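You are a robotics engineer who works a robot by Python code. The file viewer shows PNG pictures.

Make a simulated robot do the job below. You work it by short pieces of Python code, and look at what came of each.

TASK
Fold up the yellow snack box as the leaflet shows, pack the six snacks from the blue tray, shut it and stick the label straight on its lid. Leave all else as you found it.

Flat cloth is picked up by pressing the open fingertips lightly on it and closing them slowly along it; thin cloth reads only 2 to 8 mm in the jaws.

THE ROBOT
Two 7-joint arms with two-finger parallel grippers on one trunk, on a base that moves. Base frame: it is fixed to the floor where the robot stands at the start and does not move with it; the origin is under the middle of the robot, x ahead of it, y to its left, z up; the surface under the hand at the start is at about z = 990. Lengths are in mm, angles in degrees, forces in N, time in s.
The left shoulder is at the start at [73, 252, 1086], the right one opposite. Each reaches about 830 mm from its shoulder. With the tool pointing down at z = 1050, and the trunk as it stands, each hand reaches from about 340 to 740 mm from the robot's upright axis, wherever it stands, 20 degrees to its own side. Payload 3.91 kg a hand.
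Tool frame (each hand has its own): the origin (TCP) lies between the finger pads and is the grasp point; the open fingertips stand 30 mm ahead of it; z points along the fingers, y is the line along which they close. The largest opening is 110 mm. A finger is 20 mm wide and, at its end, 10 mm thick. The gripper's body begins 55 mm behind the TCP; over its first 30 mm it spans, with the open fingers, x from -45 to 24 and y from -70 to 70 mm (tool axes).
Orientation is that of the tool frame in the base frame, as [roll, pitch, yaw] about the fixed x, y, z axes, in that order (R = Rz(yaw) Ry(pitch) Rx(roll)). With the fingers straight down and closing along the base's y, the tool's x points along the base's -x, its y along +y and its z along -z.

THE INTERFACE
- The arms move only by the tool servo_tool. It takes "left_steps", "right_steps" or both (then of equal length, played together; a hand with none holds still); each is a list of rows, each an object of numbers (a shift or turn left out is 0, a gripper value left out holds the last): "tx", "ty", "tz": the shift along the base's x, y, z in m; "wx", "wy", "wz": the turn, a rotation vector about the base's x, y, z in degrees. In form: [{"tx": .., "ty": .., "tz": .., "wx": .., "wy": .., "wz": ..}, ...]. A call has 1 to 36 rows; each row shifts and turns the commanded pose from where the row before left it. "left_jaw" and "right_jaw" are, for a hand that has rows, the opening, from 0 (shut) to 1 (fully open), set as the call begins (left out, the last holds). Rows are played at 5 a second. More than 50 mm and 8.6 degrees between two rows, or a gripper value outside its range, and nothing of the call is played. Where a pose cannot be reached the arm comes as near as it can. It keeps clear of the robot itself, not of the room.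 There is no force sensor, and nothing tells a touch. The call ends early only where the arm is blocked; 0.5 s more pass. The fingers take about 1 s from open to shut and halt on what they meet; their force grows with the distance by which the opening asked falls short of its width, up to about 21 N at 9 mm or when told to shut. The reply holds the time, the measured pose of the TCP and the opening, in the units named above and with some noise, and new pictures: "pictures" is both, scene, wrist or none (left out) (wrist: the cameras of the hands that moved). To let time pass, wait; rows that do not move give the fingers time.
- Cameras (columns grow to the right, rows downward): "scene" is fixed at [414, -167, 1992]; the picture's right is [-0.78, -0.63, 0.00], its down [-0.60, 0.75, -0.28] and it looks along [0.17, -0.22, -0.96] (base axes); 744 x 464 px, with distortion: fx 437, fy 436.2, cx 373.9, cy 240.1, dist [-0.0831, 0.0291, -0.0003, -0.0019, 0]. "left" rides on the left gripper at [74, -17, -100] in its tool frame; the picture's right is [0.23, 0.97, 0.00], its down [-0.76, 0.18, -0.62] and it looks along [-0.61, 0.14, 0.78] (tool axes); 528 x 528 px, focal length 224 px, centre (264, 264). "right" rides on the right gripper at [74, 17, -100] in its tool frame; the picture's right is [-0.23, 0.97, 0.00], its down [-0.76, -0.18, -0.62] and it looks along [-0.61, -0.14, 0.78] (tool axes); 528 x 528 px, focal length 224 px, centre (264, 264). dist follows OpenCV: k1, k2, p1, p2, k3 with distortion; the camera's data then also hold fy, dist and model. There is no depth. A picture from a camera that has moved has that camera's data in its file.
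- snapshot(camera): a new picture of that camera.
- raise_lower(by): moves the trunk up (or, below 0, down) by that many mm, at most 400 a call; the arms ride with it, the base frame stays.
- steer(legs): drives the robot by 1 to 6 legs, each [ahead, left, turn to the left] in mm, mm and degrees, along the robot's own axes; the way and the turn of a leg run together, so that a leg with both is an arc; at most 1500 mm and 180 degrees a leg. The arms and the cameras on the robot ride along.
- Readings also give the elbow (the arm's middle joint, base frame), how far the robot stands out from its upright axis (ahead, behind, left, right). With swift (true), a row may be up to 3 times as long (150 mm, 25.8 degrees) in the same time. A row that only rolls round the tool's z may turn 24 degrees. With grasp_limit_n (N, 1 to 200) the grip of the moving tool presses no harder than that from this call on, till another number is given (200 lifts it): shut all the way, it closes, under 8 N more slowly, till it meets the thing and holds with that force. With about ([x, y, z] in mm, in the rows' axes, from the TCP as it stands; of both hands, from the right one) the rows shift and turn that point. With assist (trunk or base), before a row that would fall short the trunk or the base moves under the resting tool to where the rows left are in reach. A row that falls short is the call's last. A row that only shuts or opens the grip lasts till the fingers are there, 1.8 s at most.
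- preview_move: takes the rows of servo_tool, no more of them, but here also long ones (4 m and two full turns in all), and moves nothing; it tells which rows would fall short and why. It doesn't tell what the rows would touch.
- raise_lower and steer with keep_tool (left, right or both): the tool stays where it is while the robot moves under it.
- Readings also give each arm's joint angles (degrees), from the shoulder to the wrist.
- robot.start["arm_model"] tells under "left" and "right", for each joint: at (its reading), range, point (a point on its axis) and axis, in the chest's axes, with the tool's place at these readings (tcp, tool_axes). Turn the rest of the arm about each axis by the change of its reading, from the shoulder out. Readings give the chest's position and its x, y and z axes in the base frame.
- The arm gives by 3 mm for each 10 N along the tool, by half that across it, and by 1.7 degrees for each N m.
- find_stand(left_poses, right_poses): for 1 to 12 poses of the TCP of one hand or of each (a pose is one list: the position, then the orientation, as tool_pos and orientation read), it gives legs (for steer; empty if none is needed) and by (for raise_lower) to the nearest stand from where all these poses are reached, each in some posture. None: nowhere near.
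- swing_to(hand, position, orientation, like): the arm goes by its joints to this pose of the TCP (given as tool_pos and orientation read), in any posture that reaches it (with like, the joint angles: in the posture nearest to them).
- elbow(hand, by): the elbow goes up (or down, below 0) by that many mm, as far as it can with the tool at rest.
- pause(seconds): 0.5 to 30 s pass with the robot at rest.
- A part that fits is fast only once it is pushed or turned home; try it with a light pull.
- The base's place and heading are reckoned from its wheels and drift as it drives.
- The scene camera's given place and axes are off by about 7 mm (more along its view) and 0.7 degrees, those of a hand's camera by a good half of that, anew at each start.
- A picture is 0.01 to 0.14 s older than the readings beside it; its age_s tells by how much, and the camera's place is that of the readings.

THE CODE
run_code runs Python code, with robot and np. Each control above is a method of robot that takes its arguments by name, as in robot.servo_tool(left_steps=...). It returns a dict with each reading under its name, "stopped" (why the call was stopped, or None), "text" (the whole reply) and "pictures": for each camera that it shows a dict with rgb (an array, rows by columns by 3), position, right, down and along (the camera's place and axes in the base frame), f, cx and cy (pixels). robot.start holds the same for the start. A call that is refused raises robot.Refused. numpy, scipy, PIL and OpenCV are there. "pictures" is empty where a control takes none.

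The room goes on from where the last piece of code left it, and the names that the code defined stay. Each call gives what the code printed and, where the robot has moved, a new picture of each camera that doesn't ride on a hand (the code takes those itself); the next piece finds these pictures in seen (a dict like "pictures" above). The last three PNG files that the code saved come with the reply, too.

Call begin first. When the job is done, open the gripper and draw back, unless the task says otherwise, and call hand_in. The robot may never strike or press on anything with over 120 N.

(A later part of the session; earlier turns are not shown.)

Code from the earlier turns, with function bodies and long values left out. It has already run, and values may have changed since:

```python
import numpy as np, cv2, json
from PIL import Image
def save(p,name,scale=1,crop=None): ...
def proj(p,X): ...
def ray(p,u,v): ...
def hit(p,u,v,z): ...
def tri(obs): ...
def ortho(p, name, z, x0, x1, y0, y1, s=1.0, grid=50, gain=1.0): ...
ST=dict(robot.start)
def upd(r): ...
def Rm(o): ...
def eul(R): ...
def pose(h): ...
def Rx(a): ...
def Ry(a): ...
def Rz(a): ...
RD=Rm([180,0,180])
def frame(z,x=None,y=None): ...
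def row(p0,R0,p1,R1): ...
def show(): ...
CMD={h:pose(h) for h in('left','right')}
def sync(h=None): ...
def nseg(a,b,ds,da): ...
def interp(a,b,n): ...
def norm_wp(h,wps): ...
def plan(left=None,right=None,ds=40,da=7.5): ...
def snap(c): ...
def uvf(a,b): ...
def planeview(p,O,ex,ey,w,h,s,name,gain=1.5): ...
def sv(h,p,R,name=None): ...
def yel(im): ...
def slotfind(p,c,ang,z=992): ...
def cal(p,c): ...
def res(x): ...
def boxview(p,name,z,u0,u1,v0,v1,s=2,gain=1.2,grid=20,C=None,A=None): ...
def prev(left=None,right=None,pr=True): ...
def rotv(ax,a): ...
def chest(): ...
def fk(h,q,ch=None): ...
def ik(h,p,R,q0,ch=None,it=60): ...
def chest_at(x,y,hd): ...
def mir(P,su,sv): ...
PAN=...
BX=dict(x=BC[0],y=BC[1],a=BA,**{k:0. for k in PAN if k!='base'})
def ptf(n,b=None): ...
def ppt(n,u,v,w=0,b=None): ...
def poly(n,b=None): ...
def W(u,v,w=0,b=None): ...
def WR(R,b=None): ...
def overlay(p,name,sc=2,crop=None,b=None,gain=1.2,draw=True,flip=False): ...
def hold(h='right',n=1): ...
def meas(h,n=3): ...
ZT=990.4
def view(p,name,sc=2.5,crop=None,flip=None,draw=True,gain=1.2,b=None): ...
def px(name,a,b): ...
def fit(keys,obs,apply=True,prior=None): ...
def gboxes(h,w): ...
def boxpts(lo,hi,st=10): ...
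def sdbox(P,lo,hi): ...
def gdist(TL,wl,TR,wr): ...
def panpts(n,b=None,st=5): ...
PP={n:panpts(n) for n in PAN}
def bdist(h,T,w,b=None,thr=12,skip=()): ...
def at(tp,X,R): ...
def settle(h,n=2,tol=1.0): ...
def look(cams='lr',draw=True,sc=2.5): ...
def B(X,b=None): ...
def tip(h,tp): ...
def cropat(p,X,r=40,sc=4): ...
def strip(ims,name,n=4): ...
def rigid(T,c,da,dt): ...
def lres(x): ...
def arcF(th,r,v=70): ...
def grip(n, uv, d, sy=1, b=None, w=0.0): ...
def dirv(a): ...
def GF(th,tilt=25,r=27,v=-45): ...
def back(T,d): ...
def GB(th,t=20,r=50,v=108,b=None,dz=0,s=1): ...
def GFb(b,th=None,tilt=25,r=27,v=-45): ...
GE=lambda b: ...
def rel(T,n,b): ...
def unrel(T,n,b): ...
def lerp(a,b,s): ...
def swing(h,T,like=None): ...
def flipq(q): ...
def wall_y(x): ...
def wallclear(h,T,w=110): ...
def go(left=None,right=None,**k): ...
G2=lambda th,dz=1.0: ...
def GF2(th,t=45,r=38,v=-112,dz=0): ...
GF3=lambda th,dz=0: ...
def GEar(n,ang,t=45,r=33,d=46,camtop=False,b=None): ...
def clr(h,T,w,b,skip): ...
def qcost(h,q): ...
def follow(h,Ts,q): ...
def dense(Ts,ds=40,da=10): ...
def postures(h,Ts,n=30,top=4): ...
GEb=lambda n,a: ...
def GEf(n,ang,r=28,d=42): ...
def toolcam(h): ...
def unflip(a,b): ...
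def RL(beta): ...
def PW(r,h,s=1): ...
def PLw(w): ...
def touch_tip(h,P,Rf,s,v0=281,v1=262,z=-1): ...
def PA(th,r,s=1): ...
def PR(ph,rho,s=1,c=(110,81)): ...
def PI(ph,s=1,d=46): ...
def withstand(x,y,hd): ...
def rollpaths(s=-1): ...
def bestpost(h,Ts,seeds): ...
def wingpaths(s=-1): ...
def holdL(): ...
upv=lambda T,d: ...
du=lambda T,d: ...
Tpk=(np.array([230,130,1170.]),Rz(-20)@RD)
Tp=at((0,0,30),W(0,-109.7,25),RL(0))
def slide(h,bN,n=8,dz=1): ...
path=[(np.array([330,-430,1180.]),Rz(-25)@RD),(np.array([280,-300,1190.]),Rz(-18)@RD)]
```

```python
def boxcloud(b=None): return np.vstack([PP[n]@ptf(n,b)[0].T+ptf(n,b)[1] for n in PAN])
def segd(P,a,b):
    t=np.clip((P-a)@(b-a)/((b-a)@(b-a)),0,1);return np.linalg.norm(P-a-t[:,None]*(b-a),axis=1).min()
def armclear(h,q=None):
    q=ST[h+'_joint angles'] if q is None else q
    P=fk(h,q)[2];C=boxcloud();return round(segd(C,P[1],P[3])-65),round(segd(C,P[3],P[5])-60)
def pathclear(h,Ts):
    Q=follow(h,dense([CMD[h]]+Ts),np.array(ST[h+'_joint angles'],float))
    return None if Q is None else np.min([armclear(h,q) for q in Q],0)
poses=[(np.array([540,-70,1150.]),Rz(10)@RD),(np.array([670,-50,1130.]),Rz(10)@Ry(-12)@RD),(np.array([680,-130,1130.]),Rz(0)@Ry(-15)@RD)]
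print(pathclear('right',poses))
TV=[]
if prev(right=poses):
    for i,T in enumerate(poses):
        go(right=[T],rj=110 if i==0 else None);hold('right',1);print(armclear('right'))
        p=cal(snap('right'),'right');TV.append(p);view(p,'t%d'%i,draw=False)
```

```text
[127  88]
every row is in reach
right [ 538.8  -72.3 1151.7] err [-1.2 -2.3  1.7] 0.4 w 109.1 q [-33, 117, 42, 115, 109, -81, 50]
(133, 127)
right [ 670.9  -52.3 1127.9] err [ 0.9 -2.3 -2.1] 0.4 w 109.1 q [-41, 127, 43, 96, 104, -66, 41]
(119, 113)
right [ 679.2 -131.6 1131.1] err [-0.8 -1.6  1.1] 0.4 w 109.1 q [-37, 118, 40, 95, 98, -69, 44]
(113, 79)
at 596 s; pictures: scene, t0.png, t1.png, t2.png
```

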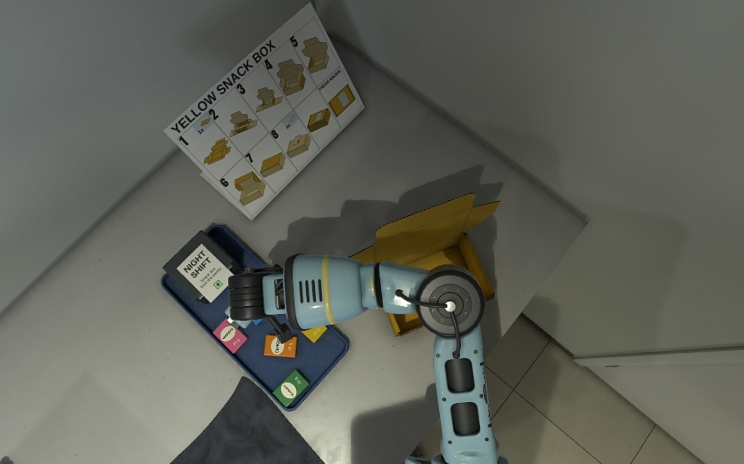

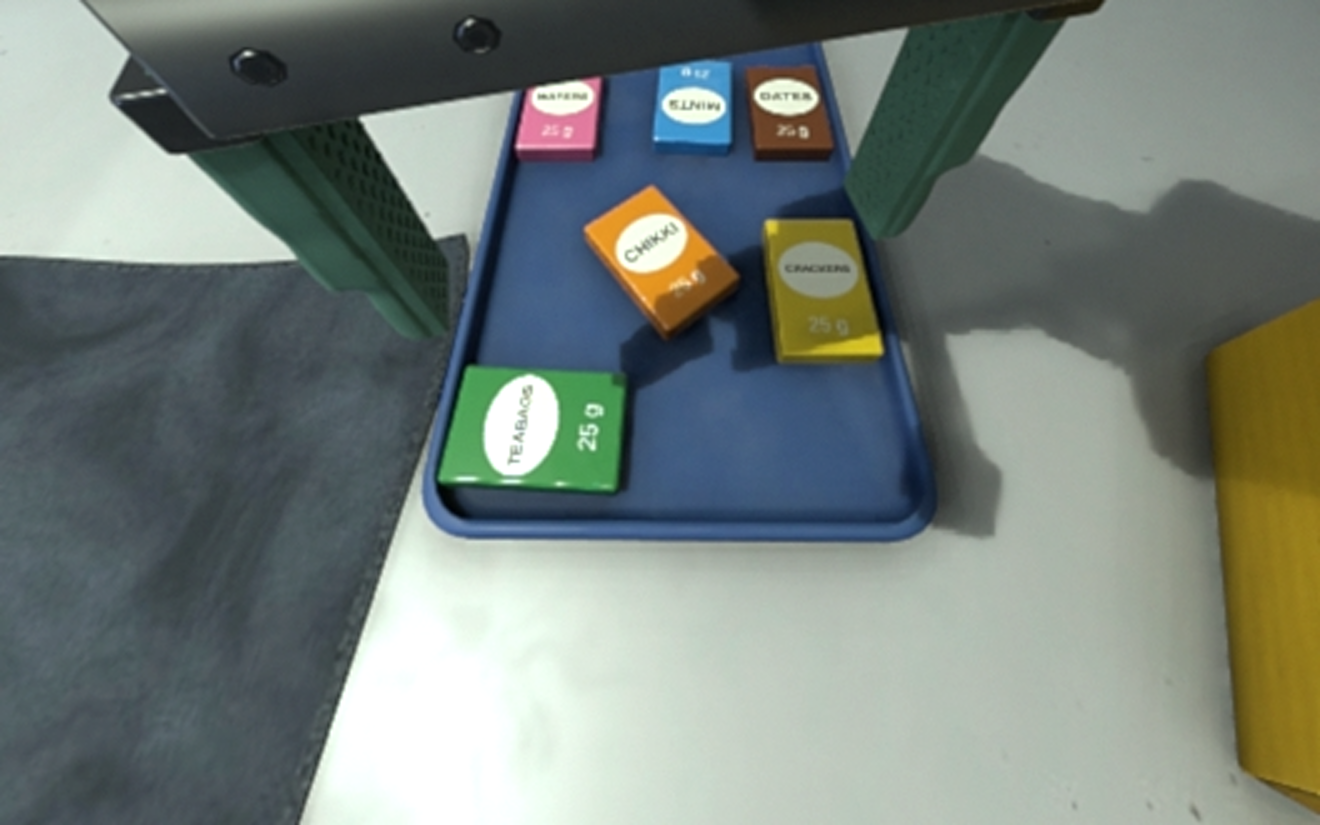

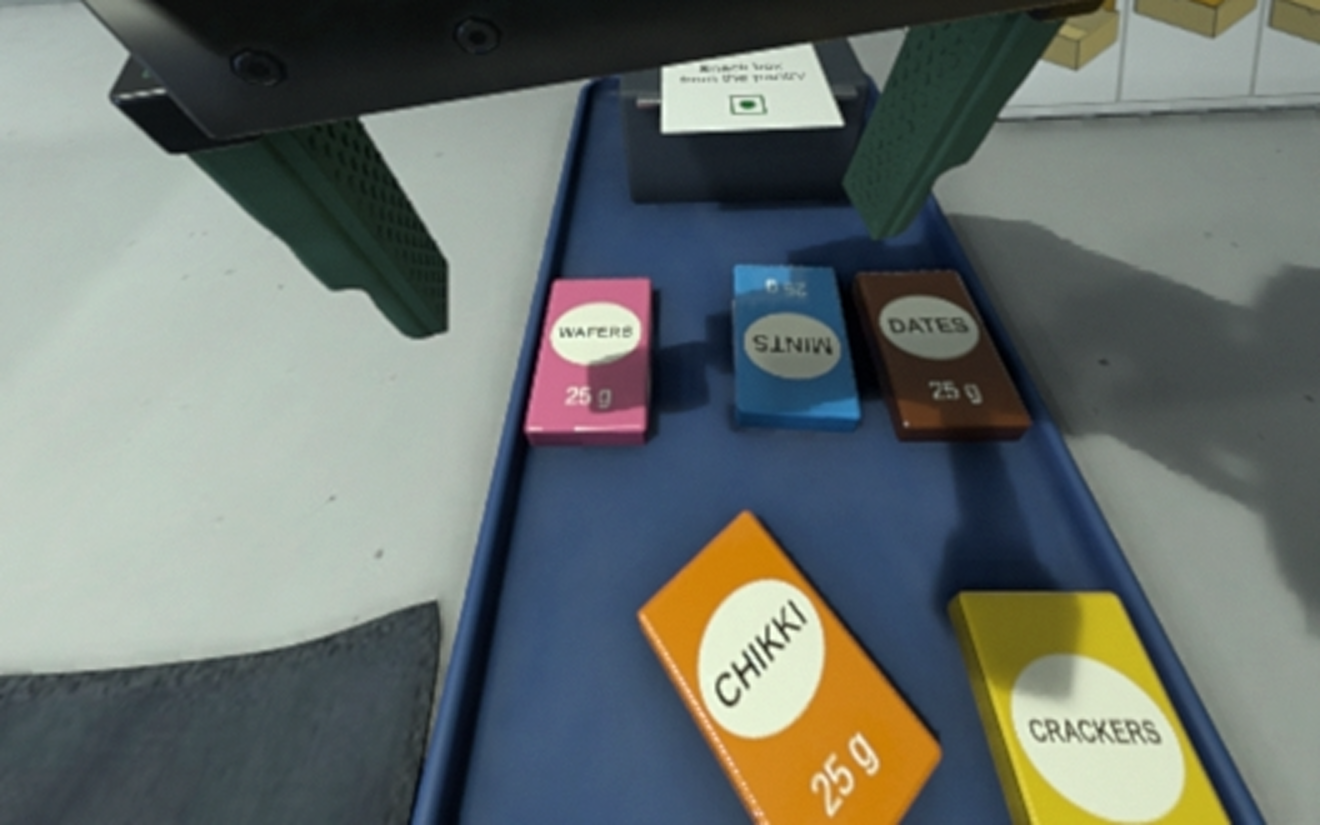

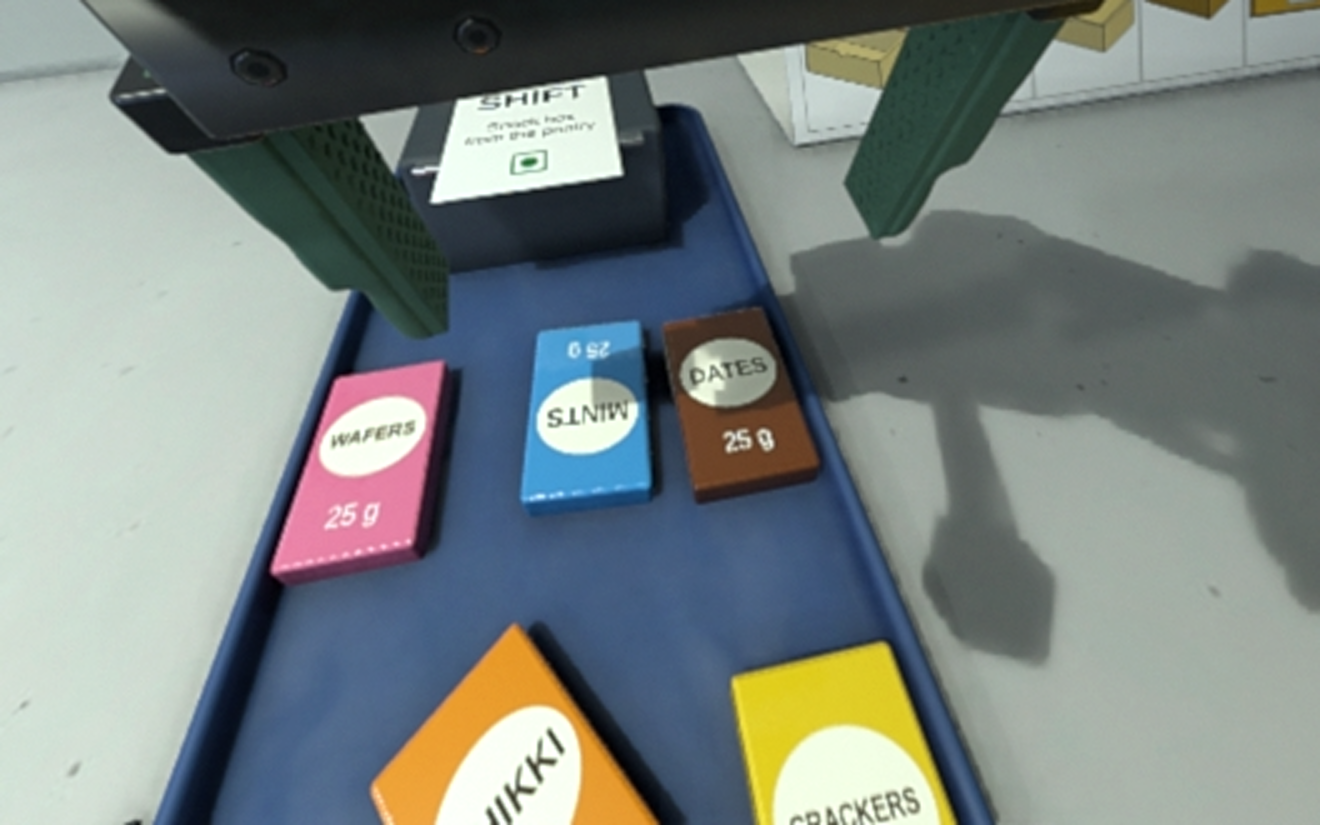

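```python
def T3(*o):
    X,r=tri([px(n,*q) for n,q in o]);return X,np.abs(r).max()
C={'pink':[[('t1',(553,280)),('t2',(335,378))],[('t1',(650,279)),('t2',(444,361))],[('t0',(594,150)),('t1',(645,430)),('t2',(415,545))],[('t0',(515,150)),('t1',(526,431)),('t2',(272,570))]],
'blue':[[('t1',(735,266)),('t2',(539,331))],[('t0',(730,61)),('t1',(833,267)),('t2',(639,322))],[('t0',(732,144)),('t1',(861,419)),('t2',(651,486))],[('t0',(654,142)),('t1',(737,413)),('t2',(521,500))]],
'brown':[[('t0',(745,68)),('t1',(857,273)),('t2',(665,323))],[('t0',(815,66)),('t1',(956,271)),('t2',(762,308))],[('t0',(833,149)),('t1',(1030,426)),('t2',(819,465))],[('t0',(756,150)),('t1',(903,428)),('t2',(698,487))]],
'orange':[[('t0',(652,185)),('t1',(747,511)),('t2',(515,624))],[('t0',(585,227)),('t1',(640,613)),('t2',(371,788))],[('t0',(738,276)),('t1',(941,750))]],
'yellow':[[('t0',(767,221)),('t1',(960,593)),('t2',(733,677))],[('t0',(852,220)),('t1',(1115,593)),('t2',(887,642))]],
'label':[[('t1',(662,132)),('t2',(430,203))],[('t1',(844,125)),('t2',(623,176))]]}
for n in C:
    print(n,[(np.round(T3(*o)[0],1).tolist(),T3(*o)[1]) for o in C[n]])
print('pink near bottom',T3(('t0',(594,160)),('t1',(645,443)),('t2',(418,558))),'block bottom',T3(('t1',(850,200)),('t2',(665,243))))
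```

```text
pink [([749.1, 1.0, 1005.3], np.float64(0.1)), ([744.4, -44.0, 1007.0], np.float64(0.0)), ([676.3, -40.2, 1006.0], np.float64(0.5)), ([680.1, 4.6, 1004.7], np.float64(0.5))]
blue [([750.0, -83.7, 1005.6], np.float64(0.3)), ([738.9, -126.0, 1013.2], np.float64(0.8)), ([674.3, -118.2, 1008.1], np.float64(0.9)), ([681.4, -74.4, 1005.2], np.float64(0.9))]
brown [([739.8, -137.3, 1006.7], np.float64(0.8)), ([734.8, -179.9, 1009.8], np.float64(1.0)), ([667.7, -175.3, 1007.7], np.float64(0.8)), ([672.1, -133.1, 1004.3], np.float64(1.0))]
orange [([647.0, -72.2, 1009.3], np.float64(0.9)), ([622.8, -37.3, 1008.9], np.float64(0.9)), ([592.1, -110.5, 1007.7], np.float64(0.4))]
yellow [([622.5, -129.7, 1007.2], np.float64(0.8)), ([619.8, -172.7, 1008.1], np.float64(1.3))]
label [([770.6, -53.9, 1069.9], np.float64(0.0)), ([767.9, -130.2, 1068.6], np.float64(0.3))]
pink near bottom (array([674.9 , -39.51, 999.21]), np.float64(0.2)) block bottom (array([ 787.74, -149.13, 1005.95]), np.float64(0.1))
at 596 s; pictures: none, as the robot has not moved
```

```python
a_=ortho(TV[0],None,1007,470,680,-210,40,s=3,grid=20);b_=ortho(TV[1],None,1007,600,810,-210,40,s=3,grid=20);c_=ortho(TV[2],None,1007,600,810,-210,40,s=3,grid=20)
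Image.fromarray(a_).save('o0.png');Image.fromarray(np.hstack([b_,c_])).save('o1.png')
```

```text
at 596 s; pictures: o0.png, o1.png
```

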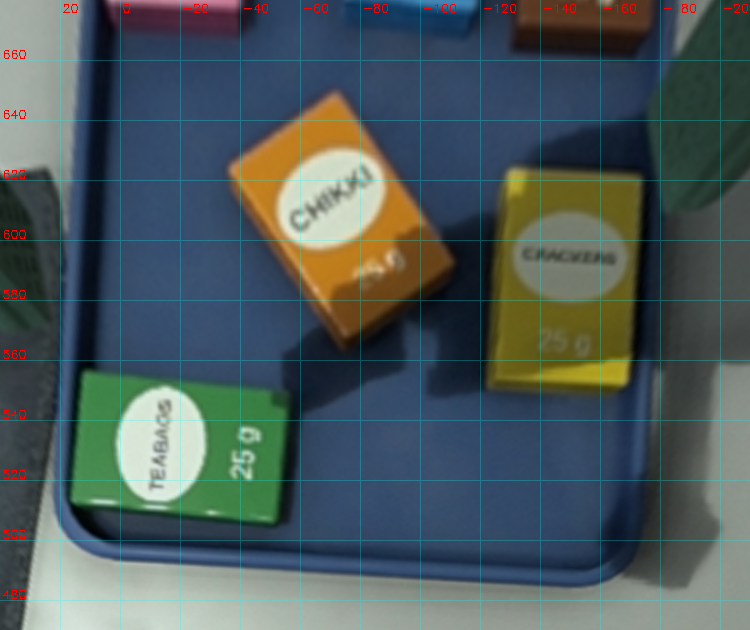

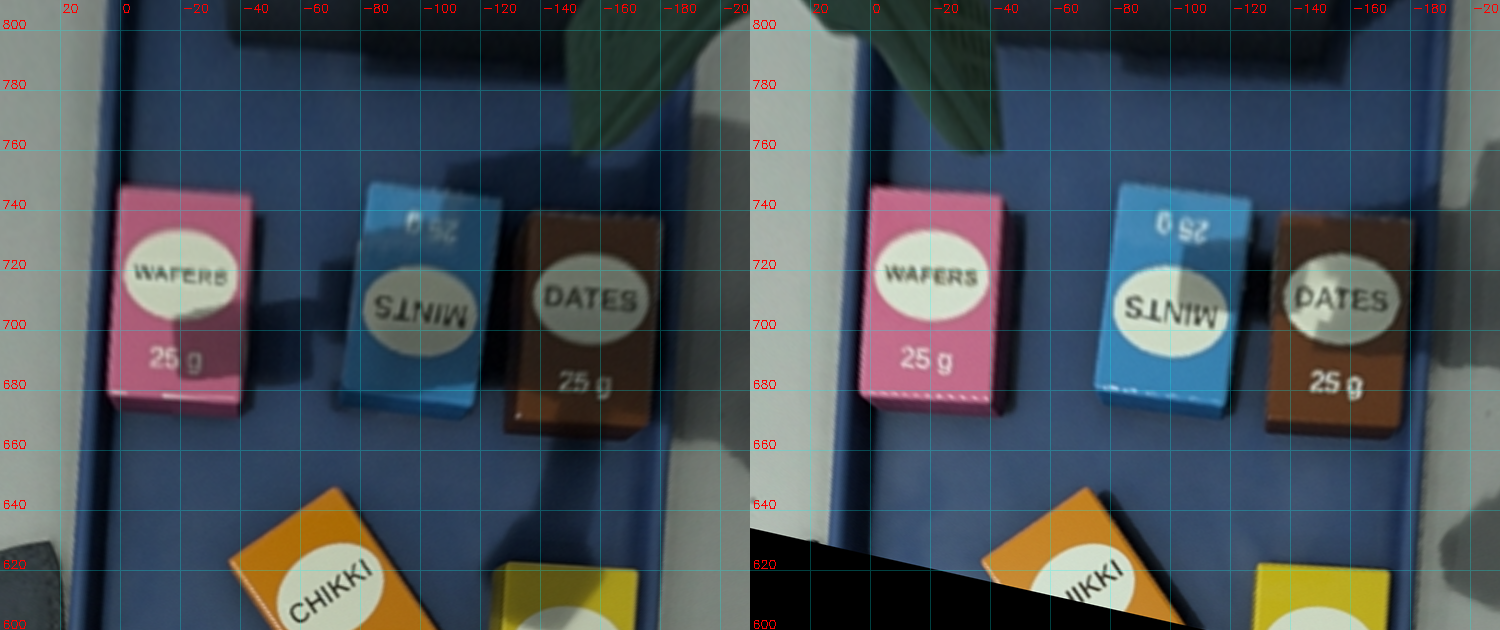

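```python
SN={'orange':((607.4,-73.5),33.7,'L'),'yellow':((586.5,-149),-4,'L'),'brown':((704,-156.5),-4,'L'),'pink':((712,-20),-3.3,'L'),'blue':((712,-100.7),-7,'W'),'green':((531,-19.5),-5.4,'W')}
def gpose(n,z=997,flip=False,tilt=0):
    c,a_,m=SN[n];psi=a_+((90 if flip else -90) if m=='L' else 0)
    return at((0,0,30),(c[0],c[1],z),Rz(psi)@Ry(-tilt)@RD)
q0=np.array(ST['right_joint angles'],float)
for n in SN:
    for fl,tl in(((False,0),(True,0)) if SN[n][2]=='L' else ((False,0),(False,15))):
        T=gpose(n,flip=fl,tilt=tl);Q=follow('right',dense([CMD['right'],upv(T,120),T]),q0)
        print(n,fl,tl,None if Q is None else (round(min(qcost('right',q) for q in Q)),np.round(Q[-1]).astype(int).tolist(),np.min([armclear('right',q) for q in Q],0)))
T=gpose('orange')
go(right=[upv(T,110),upv(T,35)],rj=84);settle('right')
look('r',draw=False)
```

```text
orange False 0 (20, [-46, 125, 35, 102, 106, -62, 109], array([100,  79]))
orange True 0 (15, [-51, 122, 42, 102, 102, -66, -70], array([89, 79]))
yellow False 0 (28, [-38, 112, 29, 106, 100, -67, 140], array([104,  52]))
yellow True 0 (23, [-43, 109, 37, 106, 97, -71, -39], array([99, 50]))
brown False 0 (12, [-54, 129, 34, 73, 119, -65, 119], array([90, 52]))
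brown True 0 (9, [-57, 126, 41, 73, 114, -68, -59], array([82, 45]))
pink False 0 (3, [-60, 144, 40, 71, 122, -64, 131], array([113,  79]))
pink True 0 (5, [-61, 142, 44, 71, 118, -66, -48], array([111,  79]))
blue False 0 (8, [-58, 134, 38, 72, 119, -65, 38], array([98, 79]))
blue False 15 (14, [-52, 128, 36, 89, 97, -53, 57], array([94, 79]))
green False 0 (20, [-46, 127, 37, 119, 99, -61, 77], array([105,  79]))
green False 15 (13, [-44, 126, 35, 130, 76, -61, 97], array([107,  79]))
right [ 605.8  -74.6 1061.2] err [-1.6 -1.1 -0.8] 0.5 w 84.4 q [-40, 124, 34, 104, 108, -66, 109]
right settled err [-0.1 -1.3  2. ] 0.25
at 599 s; pictures: scene, r.png
```

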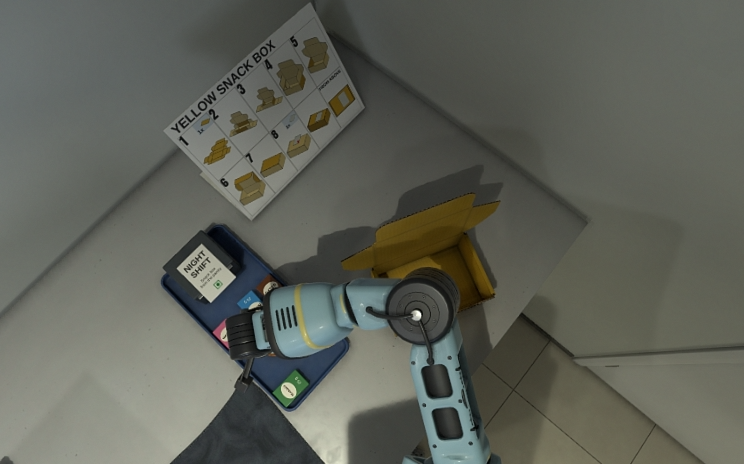

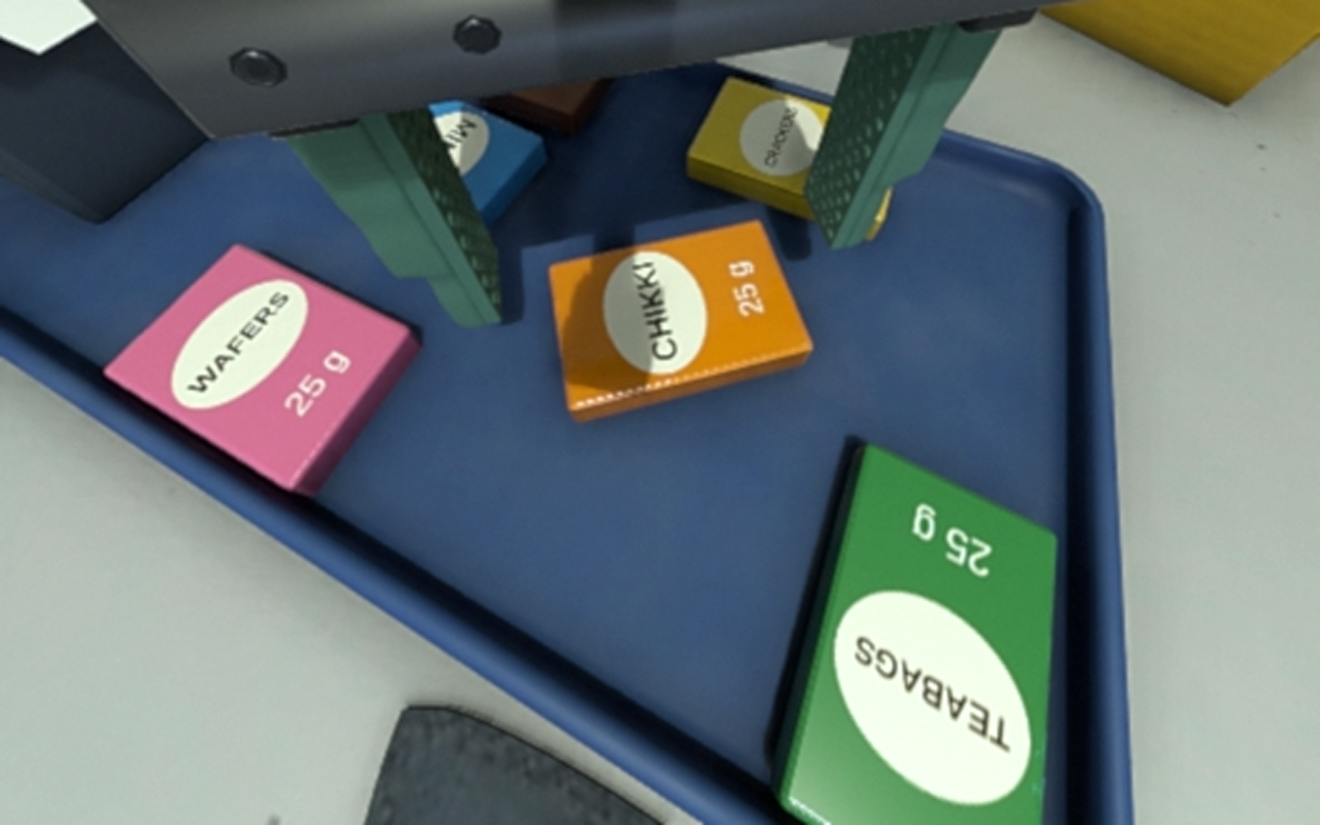

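```python
def corners(name,qs,z=1007):
    P=np.array([hit(*px(name,*q),z) for q in qs]);return P.mean(0)[:2],P
c_,P=corners('r',[(549,267),(759,220),(812,346),(569,409)]);print(c_,P)
SN['orange']=(tuple(c_),33.7,'L')
go(right=[gpose('orange',1012),gpose('orange',1002)],ds=15,quiet=True)
for z in(1000,998,996,994,992,990):
    go(right=[gpose('orange',z)],quiet=True);zz=tip('right',(0,0,30))[2];print(z,round(zz,1))
    if zz-z>2.5: break
```

```text
[604.36 -75.47] [[ 644.55  -73.29 1007.  ]
 [ 588.48 -112.98 1007.  ]
 [ 564.16  -77.43 1007.  ]
 [ 620.26  -38.2  1007.  ]]
1000 1002.4
998 1000.8
at 601 s; pictures: scene
```

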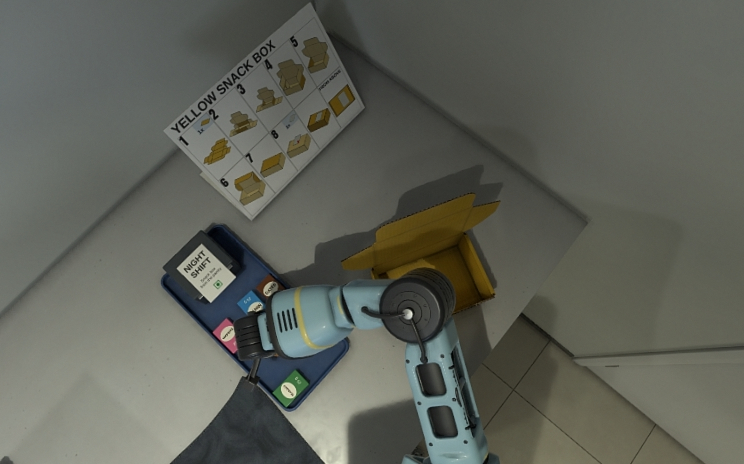

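```python
zp=tip('right',(0,0,30))[2]
for z in(996,994,992,990,988):
    go(right=[gpose('orange',z)],quiet=True);zz=tip('right',(0,0,30))[2];print(z,round(zz,1))
    if zp-zz<0.7: break
    zp=zz
look('r',draw=False)
```

```text
996 999.3
994 997.3
992 995.5
990 995.4
at 603 s; pictures: scene, r.png
```

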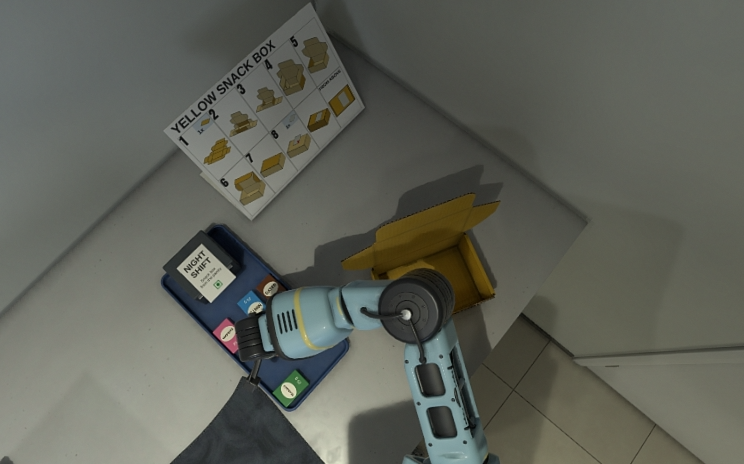

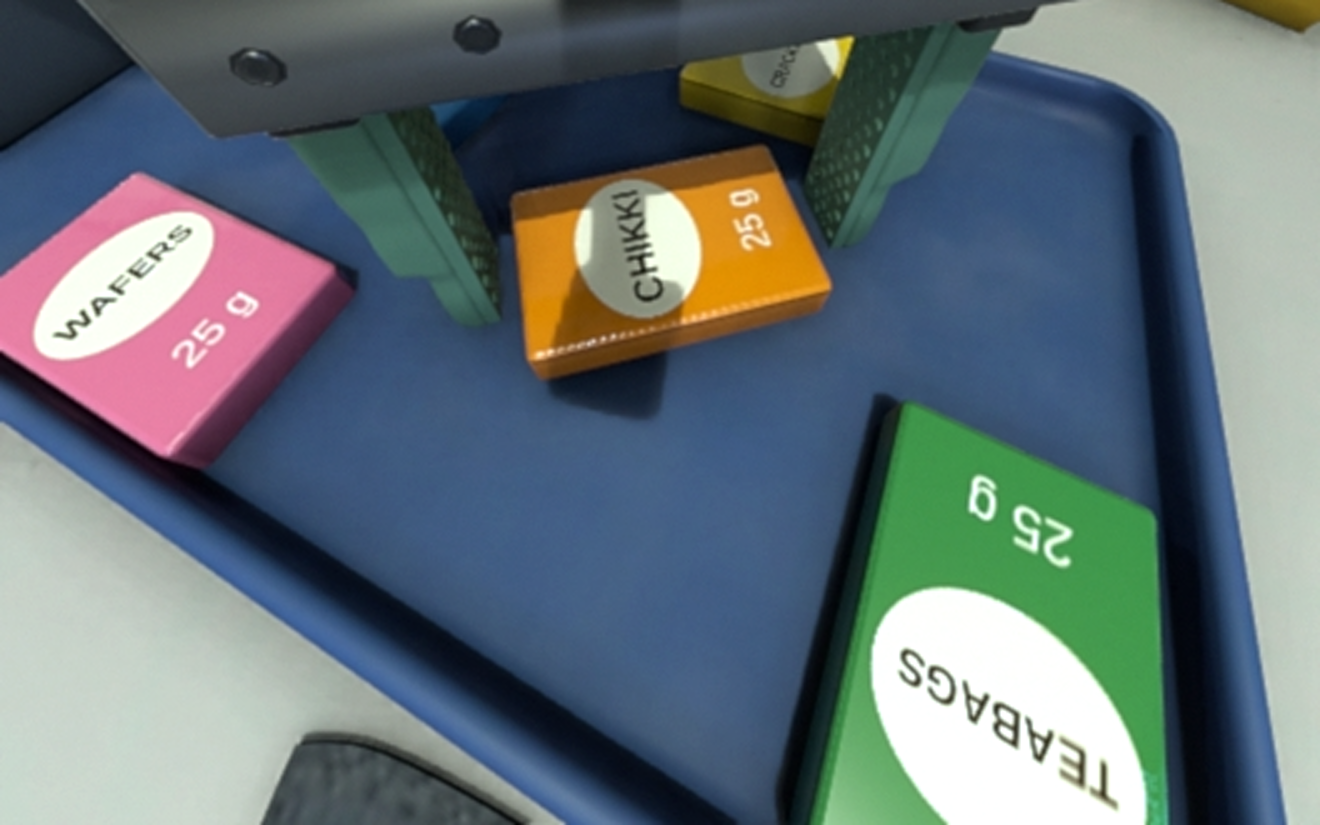

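```python
def toz(h,z,n=2):
    for i in range(n):
        e=z-tip(h,(0,0,30))[2]
        if abs(e)<0.7: break
        go(**{h:[upv(CMD[h],e)]},quiet=True,ds=15)
    return round(tip(h,(0,0,30))[2],1)
go(right=[gpose('orange',994)],quiet=True);print(toz('right',997.2))
go(rj=0,grasp_limit_n=10);hold('right',2);print(ST['right_width'])
sync('right');T=CMD['right']
go(right=[upv(T,25),upv(T,125)],ds=25)
Tvia=at((0,0,30),(470,-170,1122),Rz(-45)@RD);Thov=at((0,0,30),W(0,10,125),RL(0))
print(pathclear('right',[Tvia,Thov]),min(clr('right',T,70,BX,()) for T in dense([CMD['right'],Tvia,Thov],20)))
if prev(right=[Tvia,Thov]):
    go(right=[Tvia,Thov]);settle('right')
look('r')
```

```text
996.9
right [ 605.9  -76.9 1027.3] err [ 1.5 -1.4  3.3] 0.2 w 69.3 q [-44, 125, 33, 104, 106, -62, 109]
69.3
right [ 605.6  -75.8 1151.8] err [-0.3  1.  -0.5] 0.1 w 69.3 q [-30, 124, 37, 102, 114, -78, 106]
[84 39] (36, 'box', 'lid')
every row is in reach
right [ 434.  -372.6 1143.2] err [-1.  -1.3 -2.2] 0.4 w 69.3 q [-56, 64, 90, 113, 88, -115, 45]
right settled err [-0.3  -0.46  0.1 ] 0.36
at 611 s; pictures: scene, r.png
```

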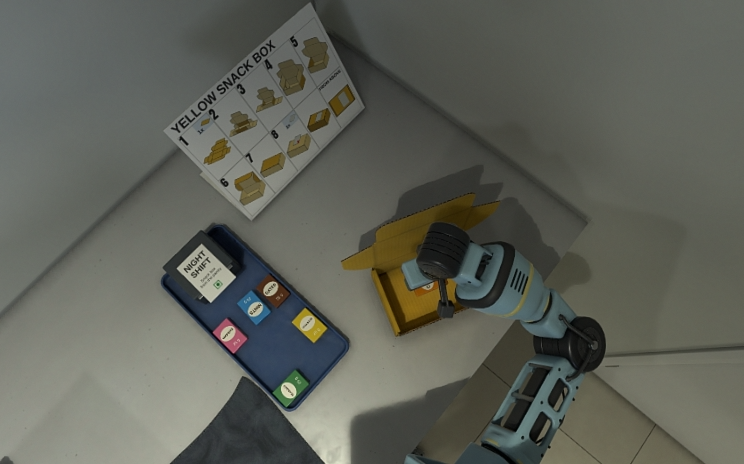

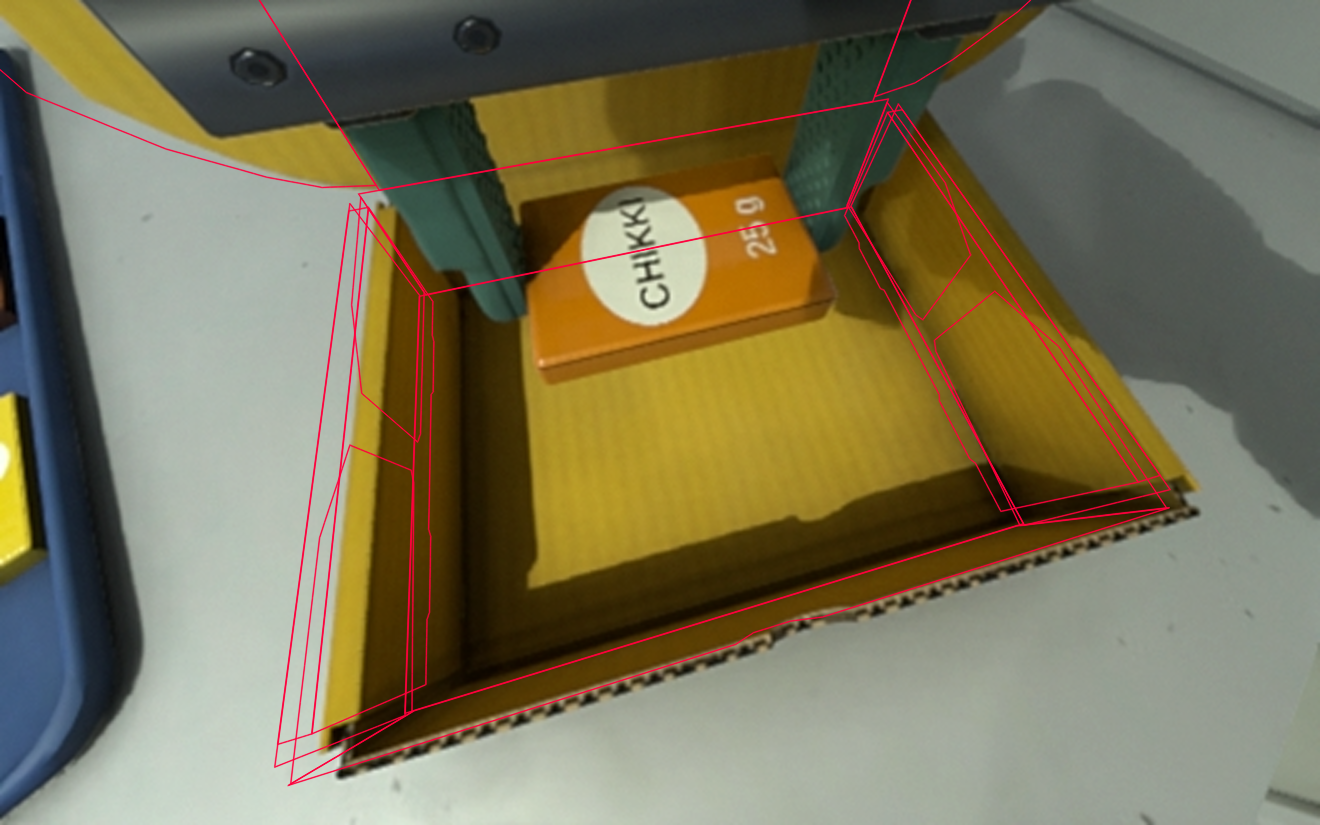

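```python
fit(['x','y','a','F'],[('r','F',(-152,112,0),(338,775)),('r','F',(-152,-112,0),(1197,513)),('r','Ol',(74.5,191,-1.3),(378,208)),('r','Ol',(-74.5,191,-1.3),(320,752)),('r','Or',(-74.5,-191,-1.3),(1199,488)),('r','base',(73,104.5,1.3),(463,292)),('r','base',(-73,104.5,1.3),(466,675))])
print(ST['right_elbow'])
r=upd(robot.elbow(hand='right',by=120));print(ST['right_elbow'],ST['right_joint angles']);sync('right')
Tpl=at((0,0,30),W(22,-44,4.5),RL(0));print(bdist('right',Tpl,80,thr=14))
go(right=[upv(Tpl,115)]);settle('right')
look('r')
```

```text
{'x': 423.1, 'y': -389.0, 'a': -30.6, 'F': 86.9} res [3.3, -0.1, -7.7, 2.7, -0.3, 3.4, 0.1, 0.2, -5.3, 0.7, 0.6, 1.1, 1.0, -6.2]
[160.8, -414.8, 1205.2]
[153.4, -416.5, 1221.2] [-63.2, 63.9, 94.5, 112.7, 91.0, -112.0, 45.1]
[(3, 'f+', 'base'), (3, 'f-', 'base'), (5, 'f+', 'table'), (5, 'f-', 'table'), (7, 'F-', 'Ir'), (7, 'F-', 'Sr'), (10, 'box', 'lid'), (11, 'body', 'Ir'), (11, 'body', 'Sr'), (11, 'f-', 'Ir'), (13, 'F-', 'eBr'), (14, 'F-', 'Or')]
right [ 419.1 -438.2 1140.5] err [-0.6 -0.2  0.6] 0.3 w 69.3 q [-61, 61, 95, 104, 85, -114, 32]
right settled err [-2.73  3.05  1.8 ] 0.61
at 614 s; pictures: scene, r.png
```

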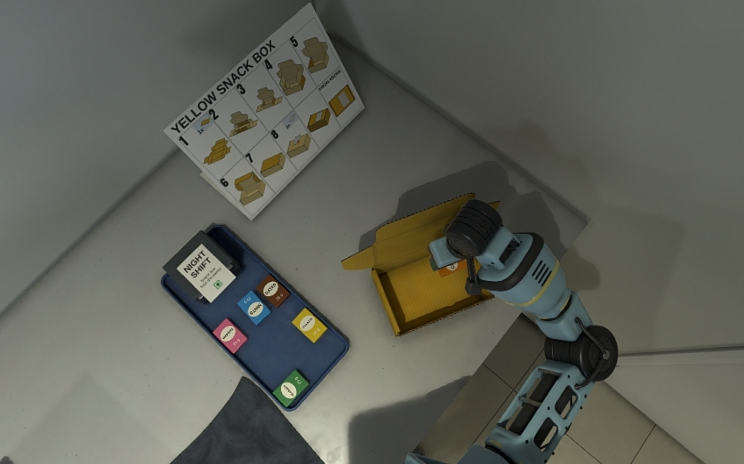

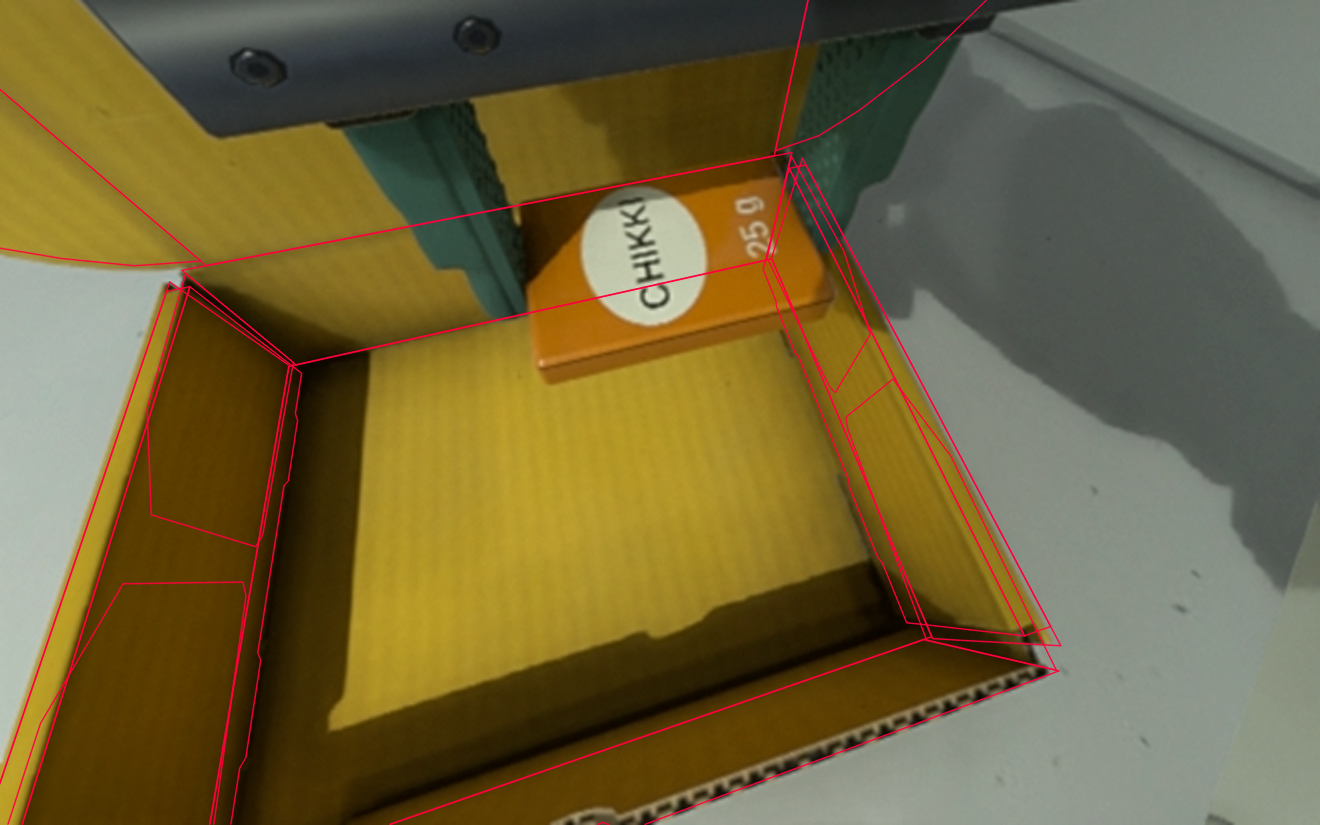

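```python
def lower(h,zmin,step=1.5,pt=(0,0,30)):
    # step down till the measured height stops following
    zp=tip(h,pt)[2];n=0
    while zp>zmin and n<12:
        go(**{h:[upv(CMD[h],-step)]},quiet=True);zz=tip(h,pt)[2];n+=1
        if zp-zz<0.45*step: return round(zz,1),True
        zp=zz
    return round(zp,1),False
Tpl=at((0,0,30),W(22,-42,4.5),RL(0))
go(right=[upv(Tpl,50)],ds=25);settle('right',1);go(right=[upv(Tpl,5)],ds=15)
print(lower('right',992))
go(rj=78);hold('right',2)
p=cal(snap('right'),'right');view(p,'r1')
go(right=[upv(Tpl,30),upv(du(Tpl,-8),115)],ds=25)
look('r',draw=False)
```

```text
right [ 418.5 -434.2 1075.8] err [-2.2  2.1  0.9] 0.4 w 69.3 q [-57, 57, 83, 106, 81, -106, 32]
right settled err [0.96 0.93 0.  ] 0.27
right [ 421.1 -436.  1029.3] err [ 0.4  0.3 -0.6] 0.3 w 69.3 q [-52, 55, 74, 105, 76, -101, 30]
(np.float64(999.4), True)
right [ 421.4 -435.5 1029.6] err [0.7 0.8 1.2] 0.3 w 78.0 q [-52, 55, 74, 105, 76, -101, 30]
right [ 414.7 -432.6 1140.2] err [ 0.8 -0.3  0.3] 0.4 w 78.0 q [-58, 60, 94, 105, 84, -116, 33]
at 620 s; pictures: scene, r1.png, r.png
```

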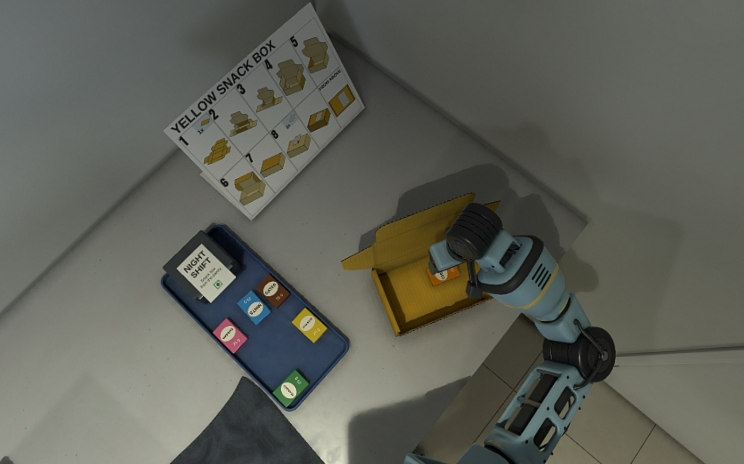

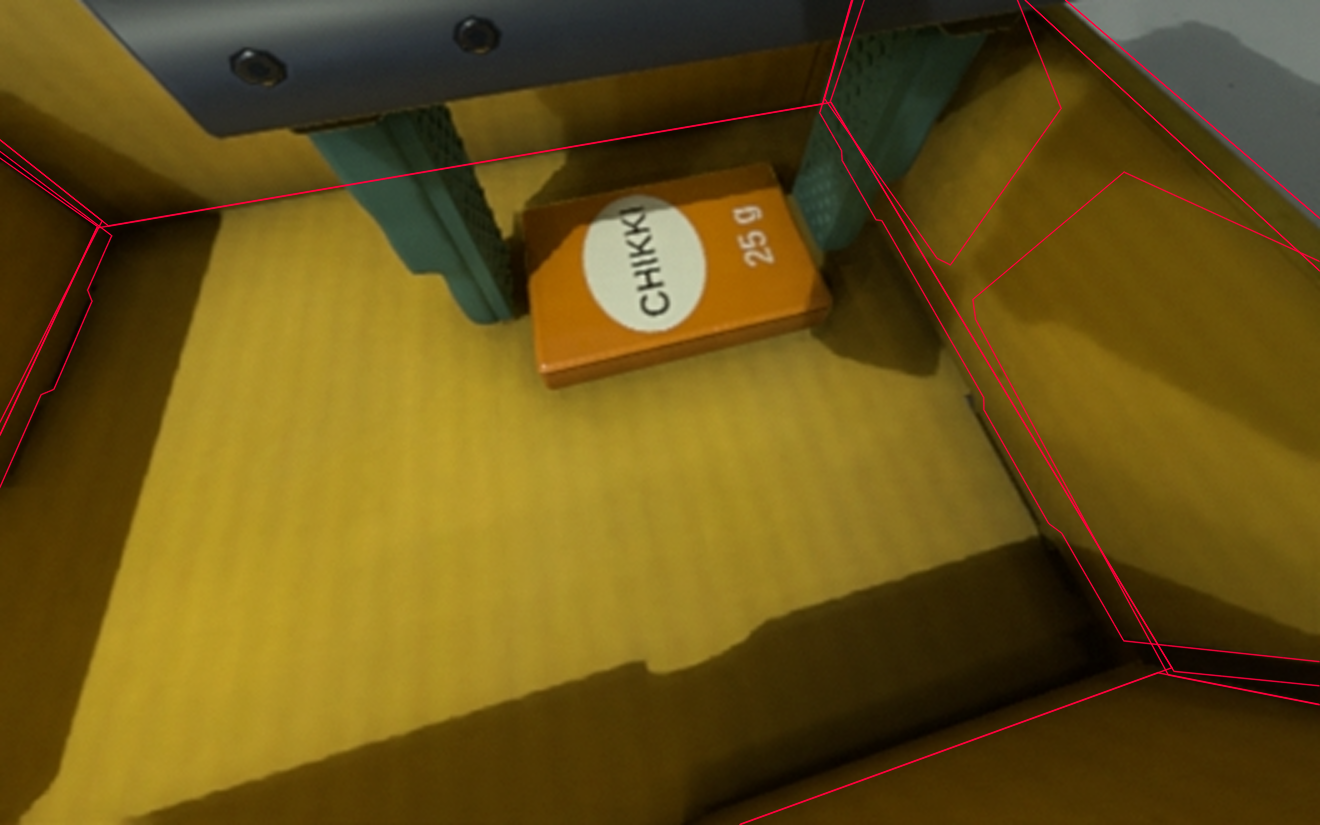

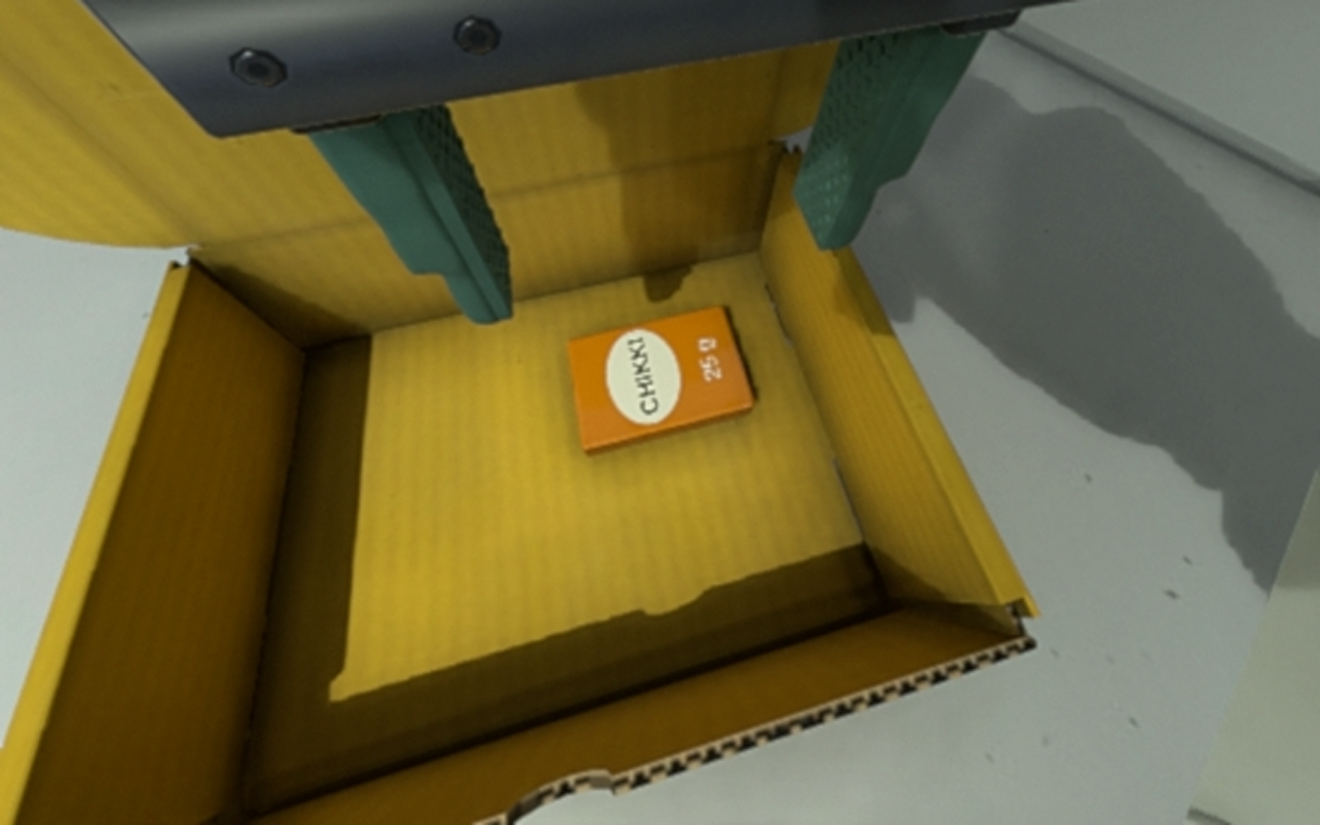

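```python
def tohover(n,w,**k):
    T=gpose(n,**k)
    go(right=[at((0,0,30),W(-10,30,122),RL(0)),Tvia],quiet=True,rj=w);print(armclear('right'),ST['right_joint angles'])
    Tm=(np.array([(Tvia[0][0]+T[0][0])/2,max(-120,T[0][1]),1150.]),T[1]);print(pathclear('right',[Tm,upv(T,110),T]))
    if prev(right=[Tm,upv(T,110),T],pr=False):
        go(right=[Tm],quiet=True);print(armclear('right'))
        go(right=[upv(T,110),upv(T,35)],ds=30);settle('right');print(armclear('right'))
    look('r',draw=False)
tohover('yellow',84)
```

```text
(124, 117) [-55.0, 86.8, 84.0, 129.1, 101.2, -105.9, 101.2]
[92 48]
(105, 97)
right [ 588.3 -150.6 1062.9] err [ 1.8 -1.6  0.9] 0.2 w 84.4 q [-47, 104, 53, 107, 96, -83, 141]
right settled err [-0.4 -0.1 -0.3] 0.3
(95, 62)
at 626 s; pictures: scene, r.png
```

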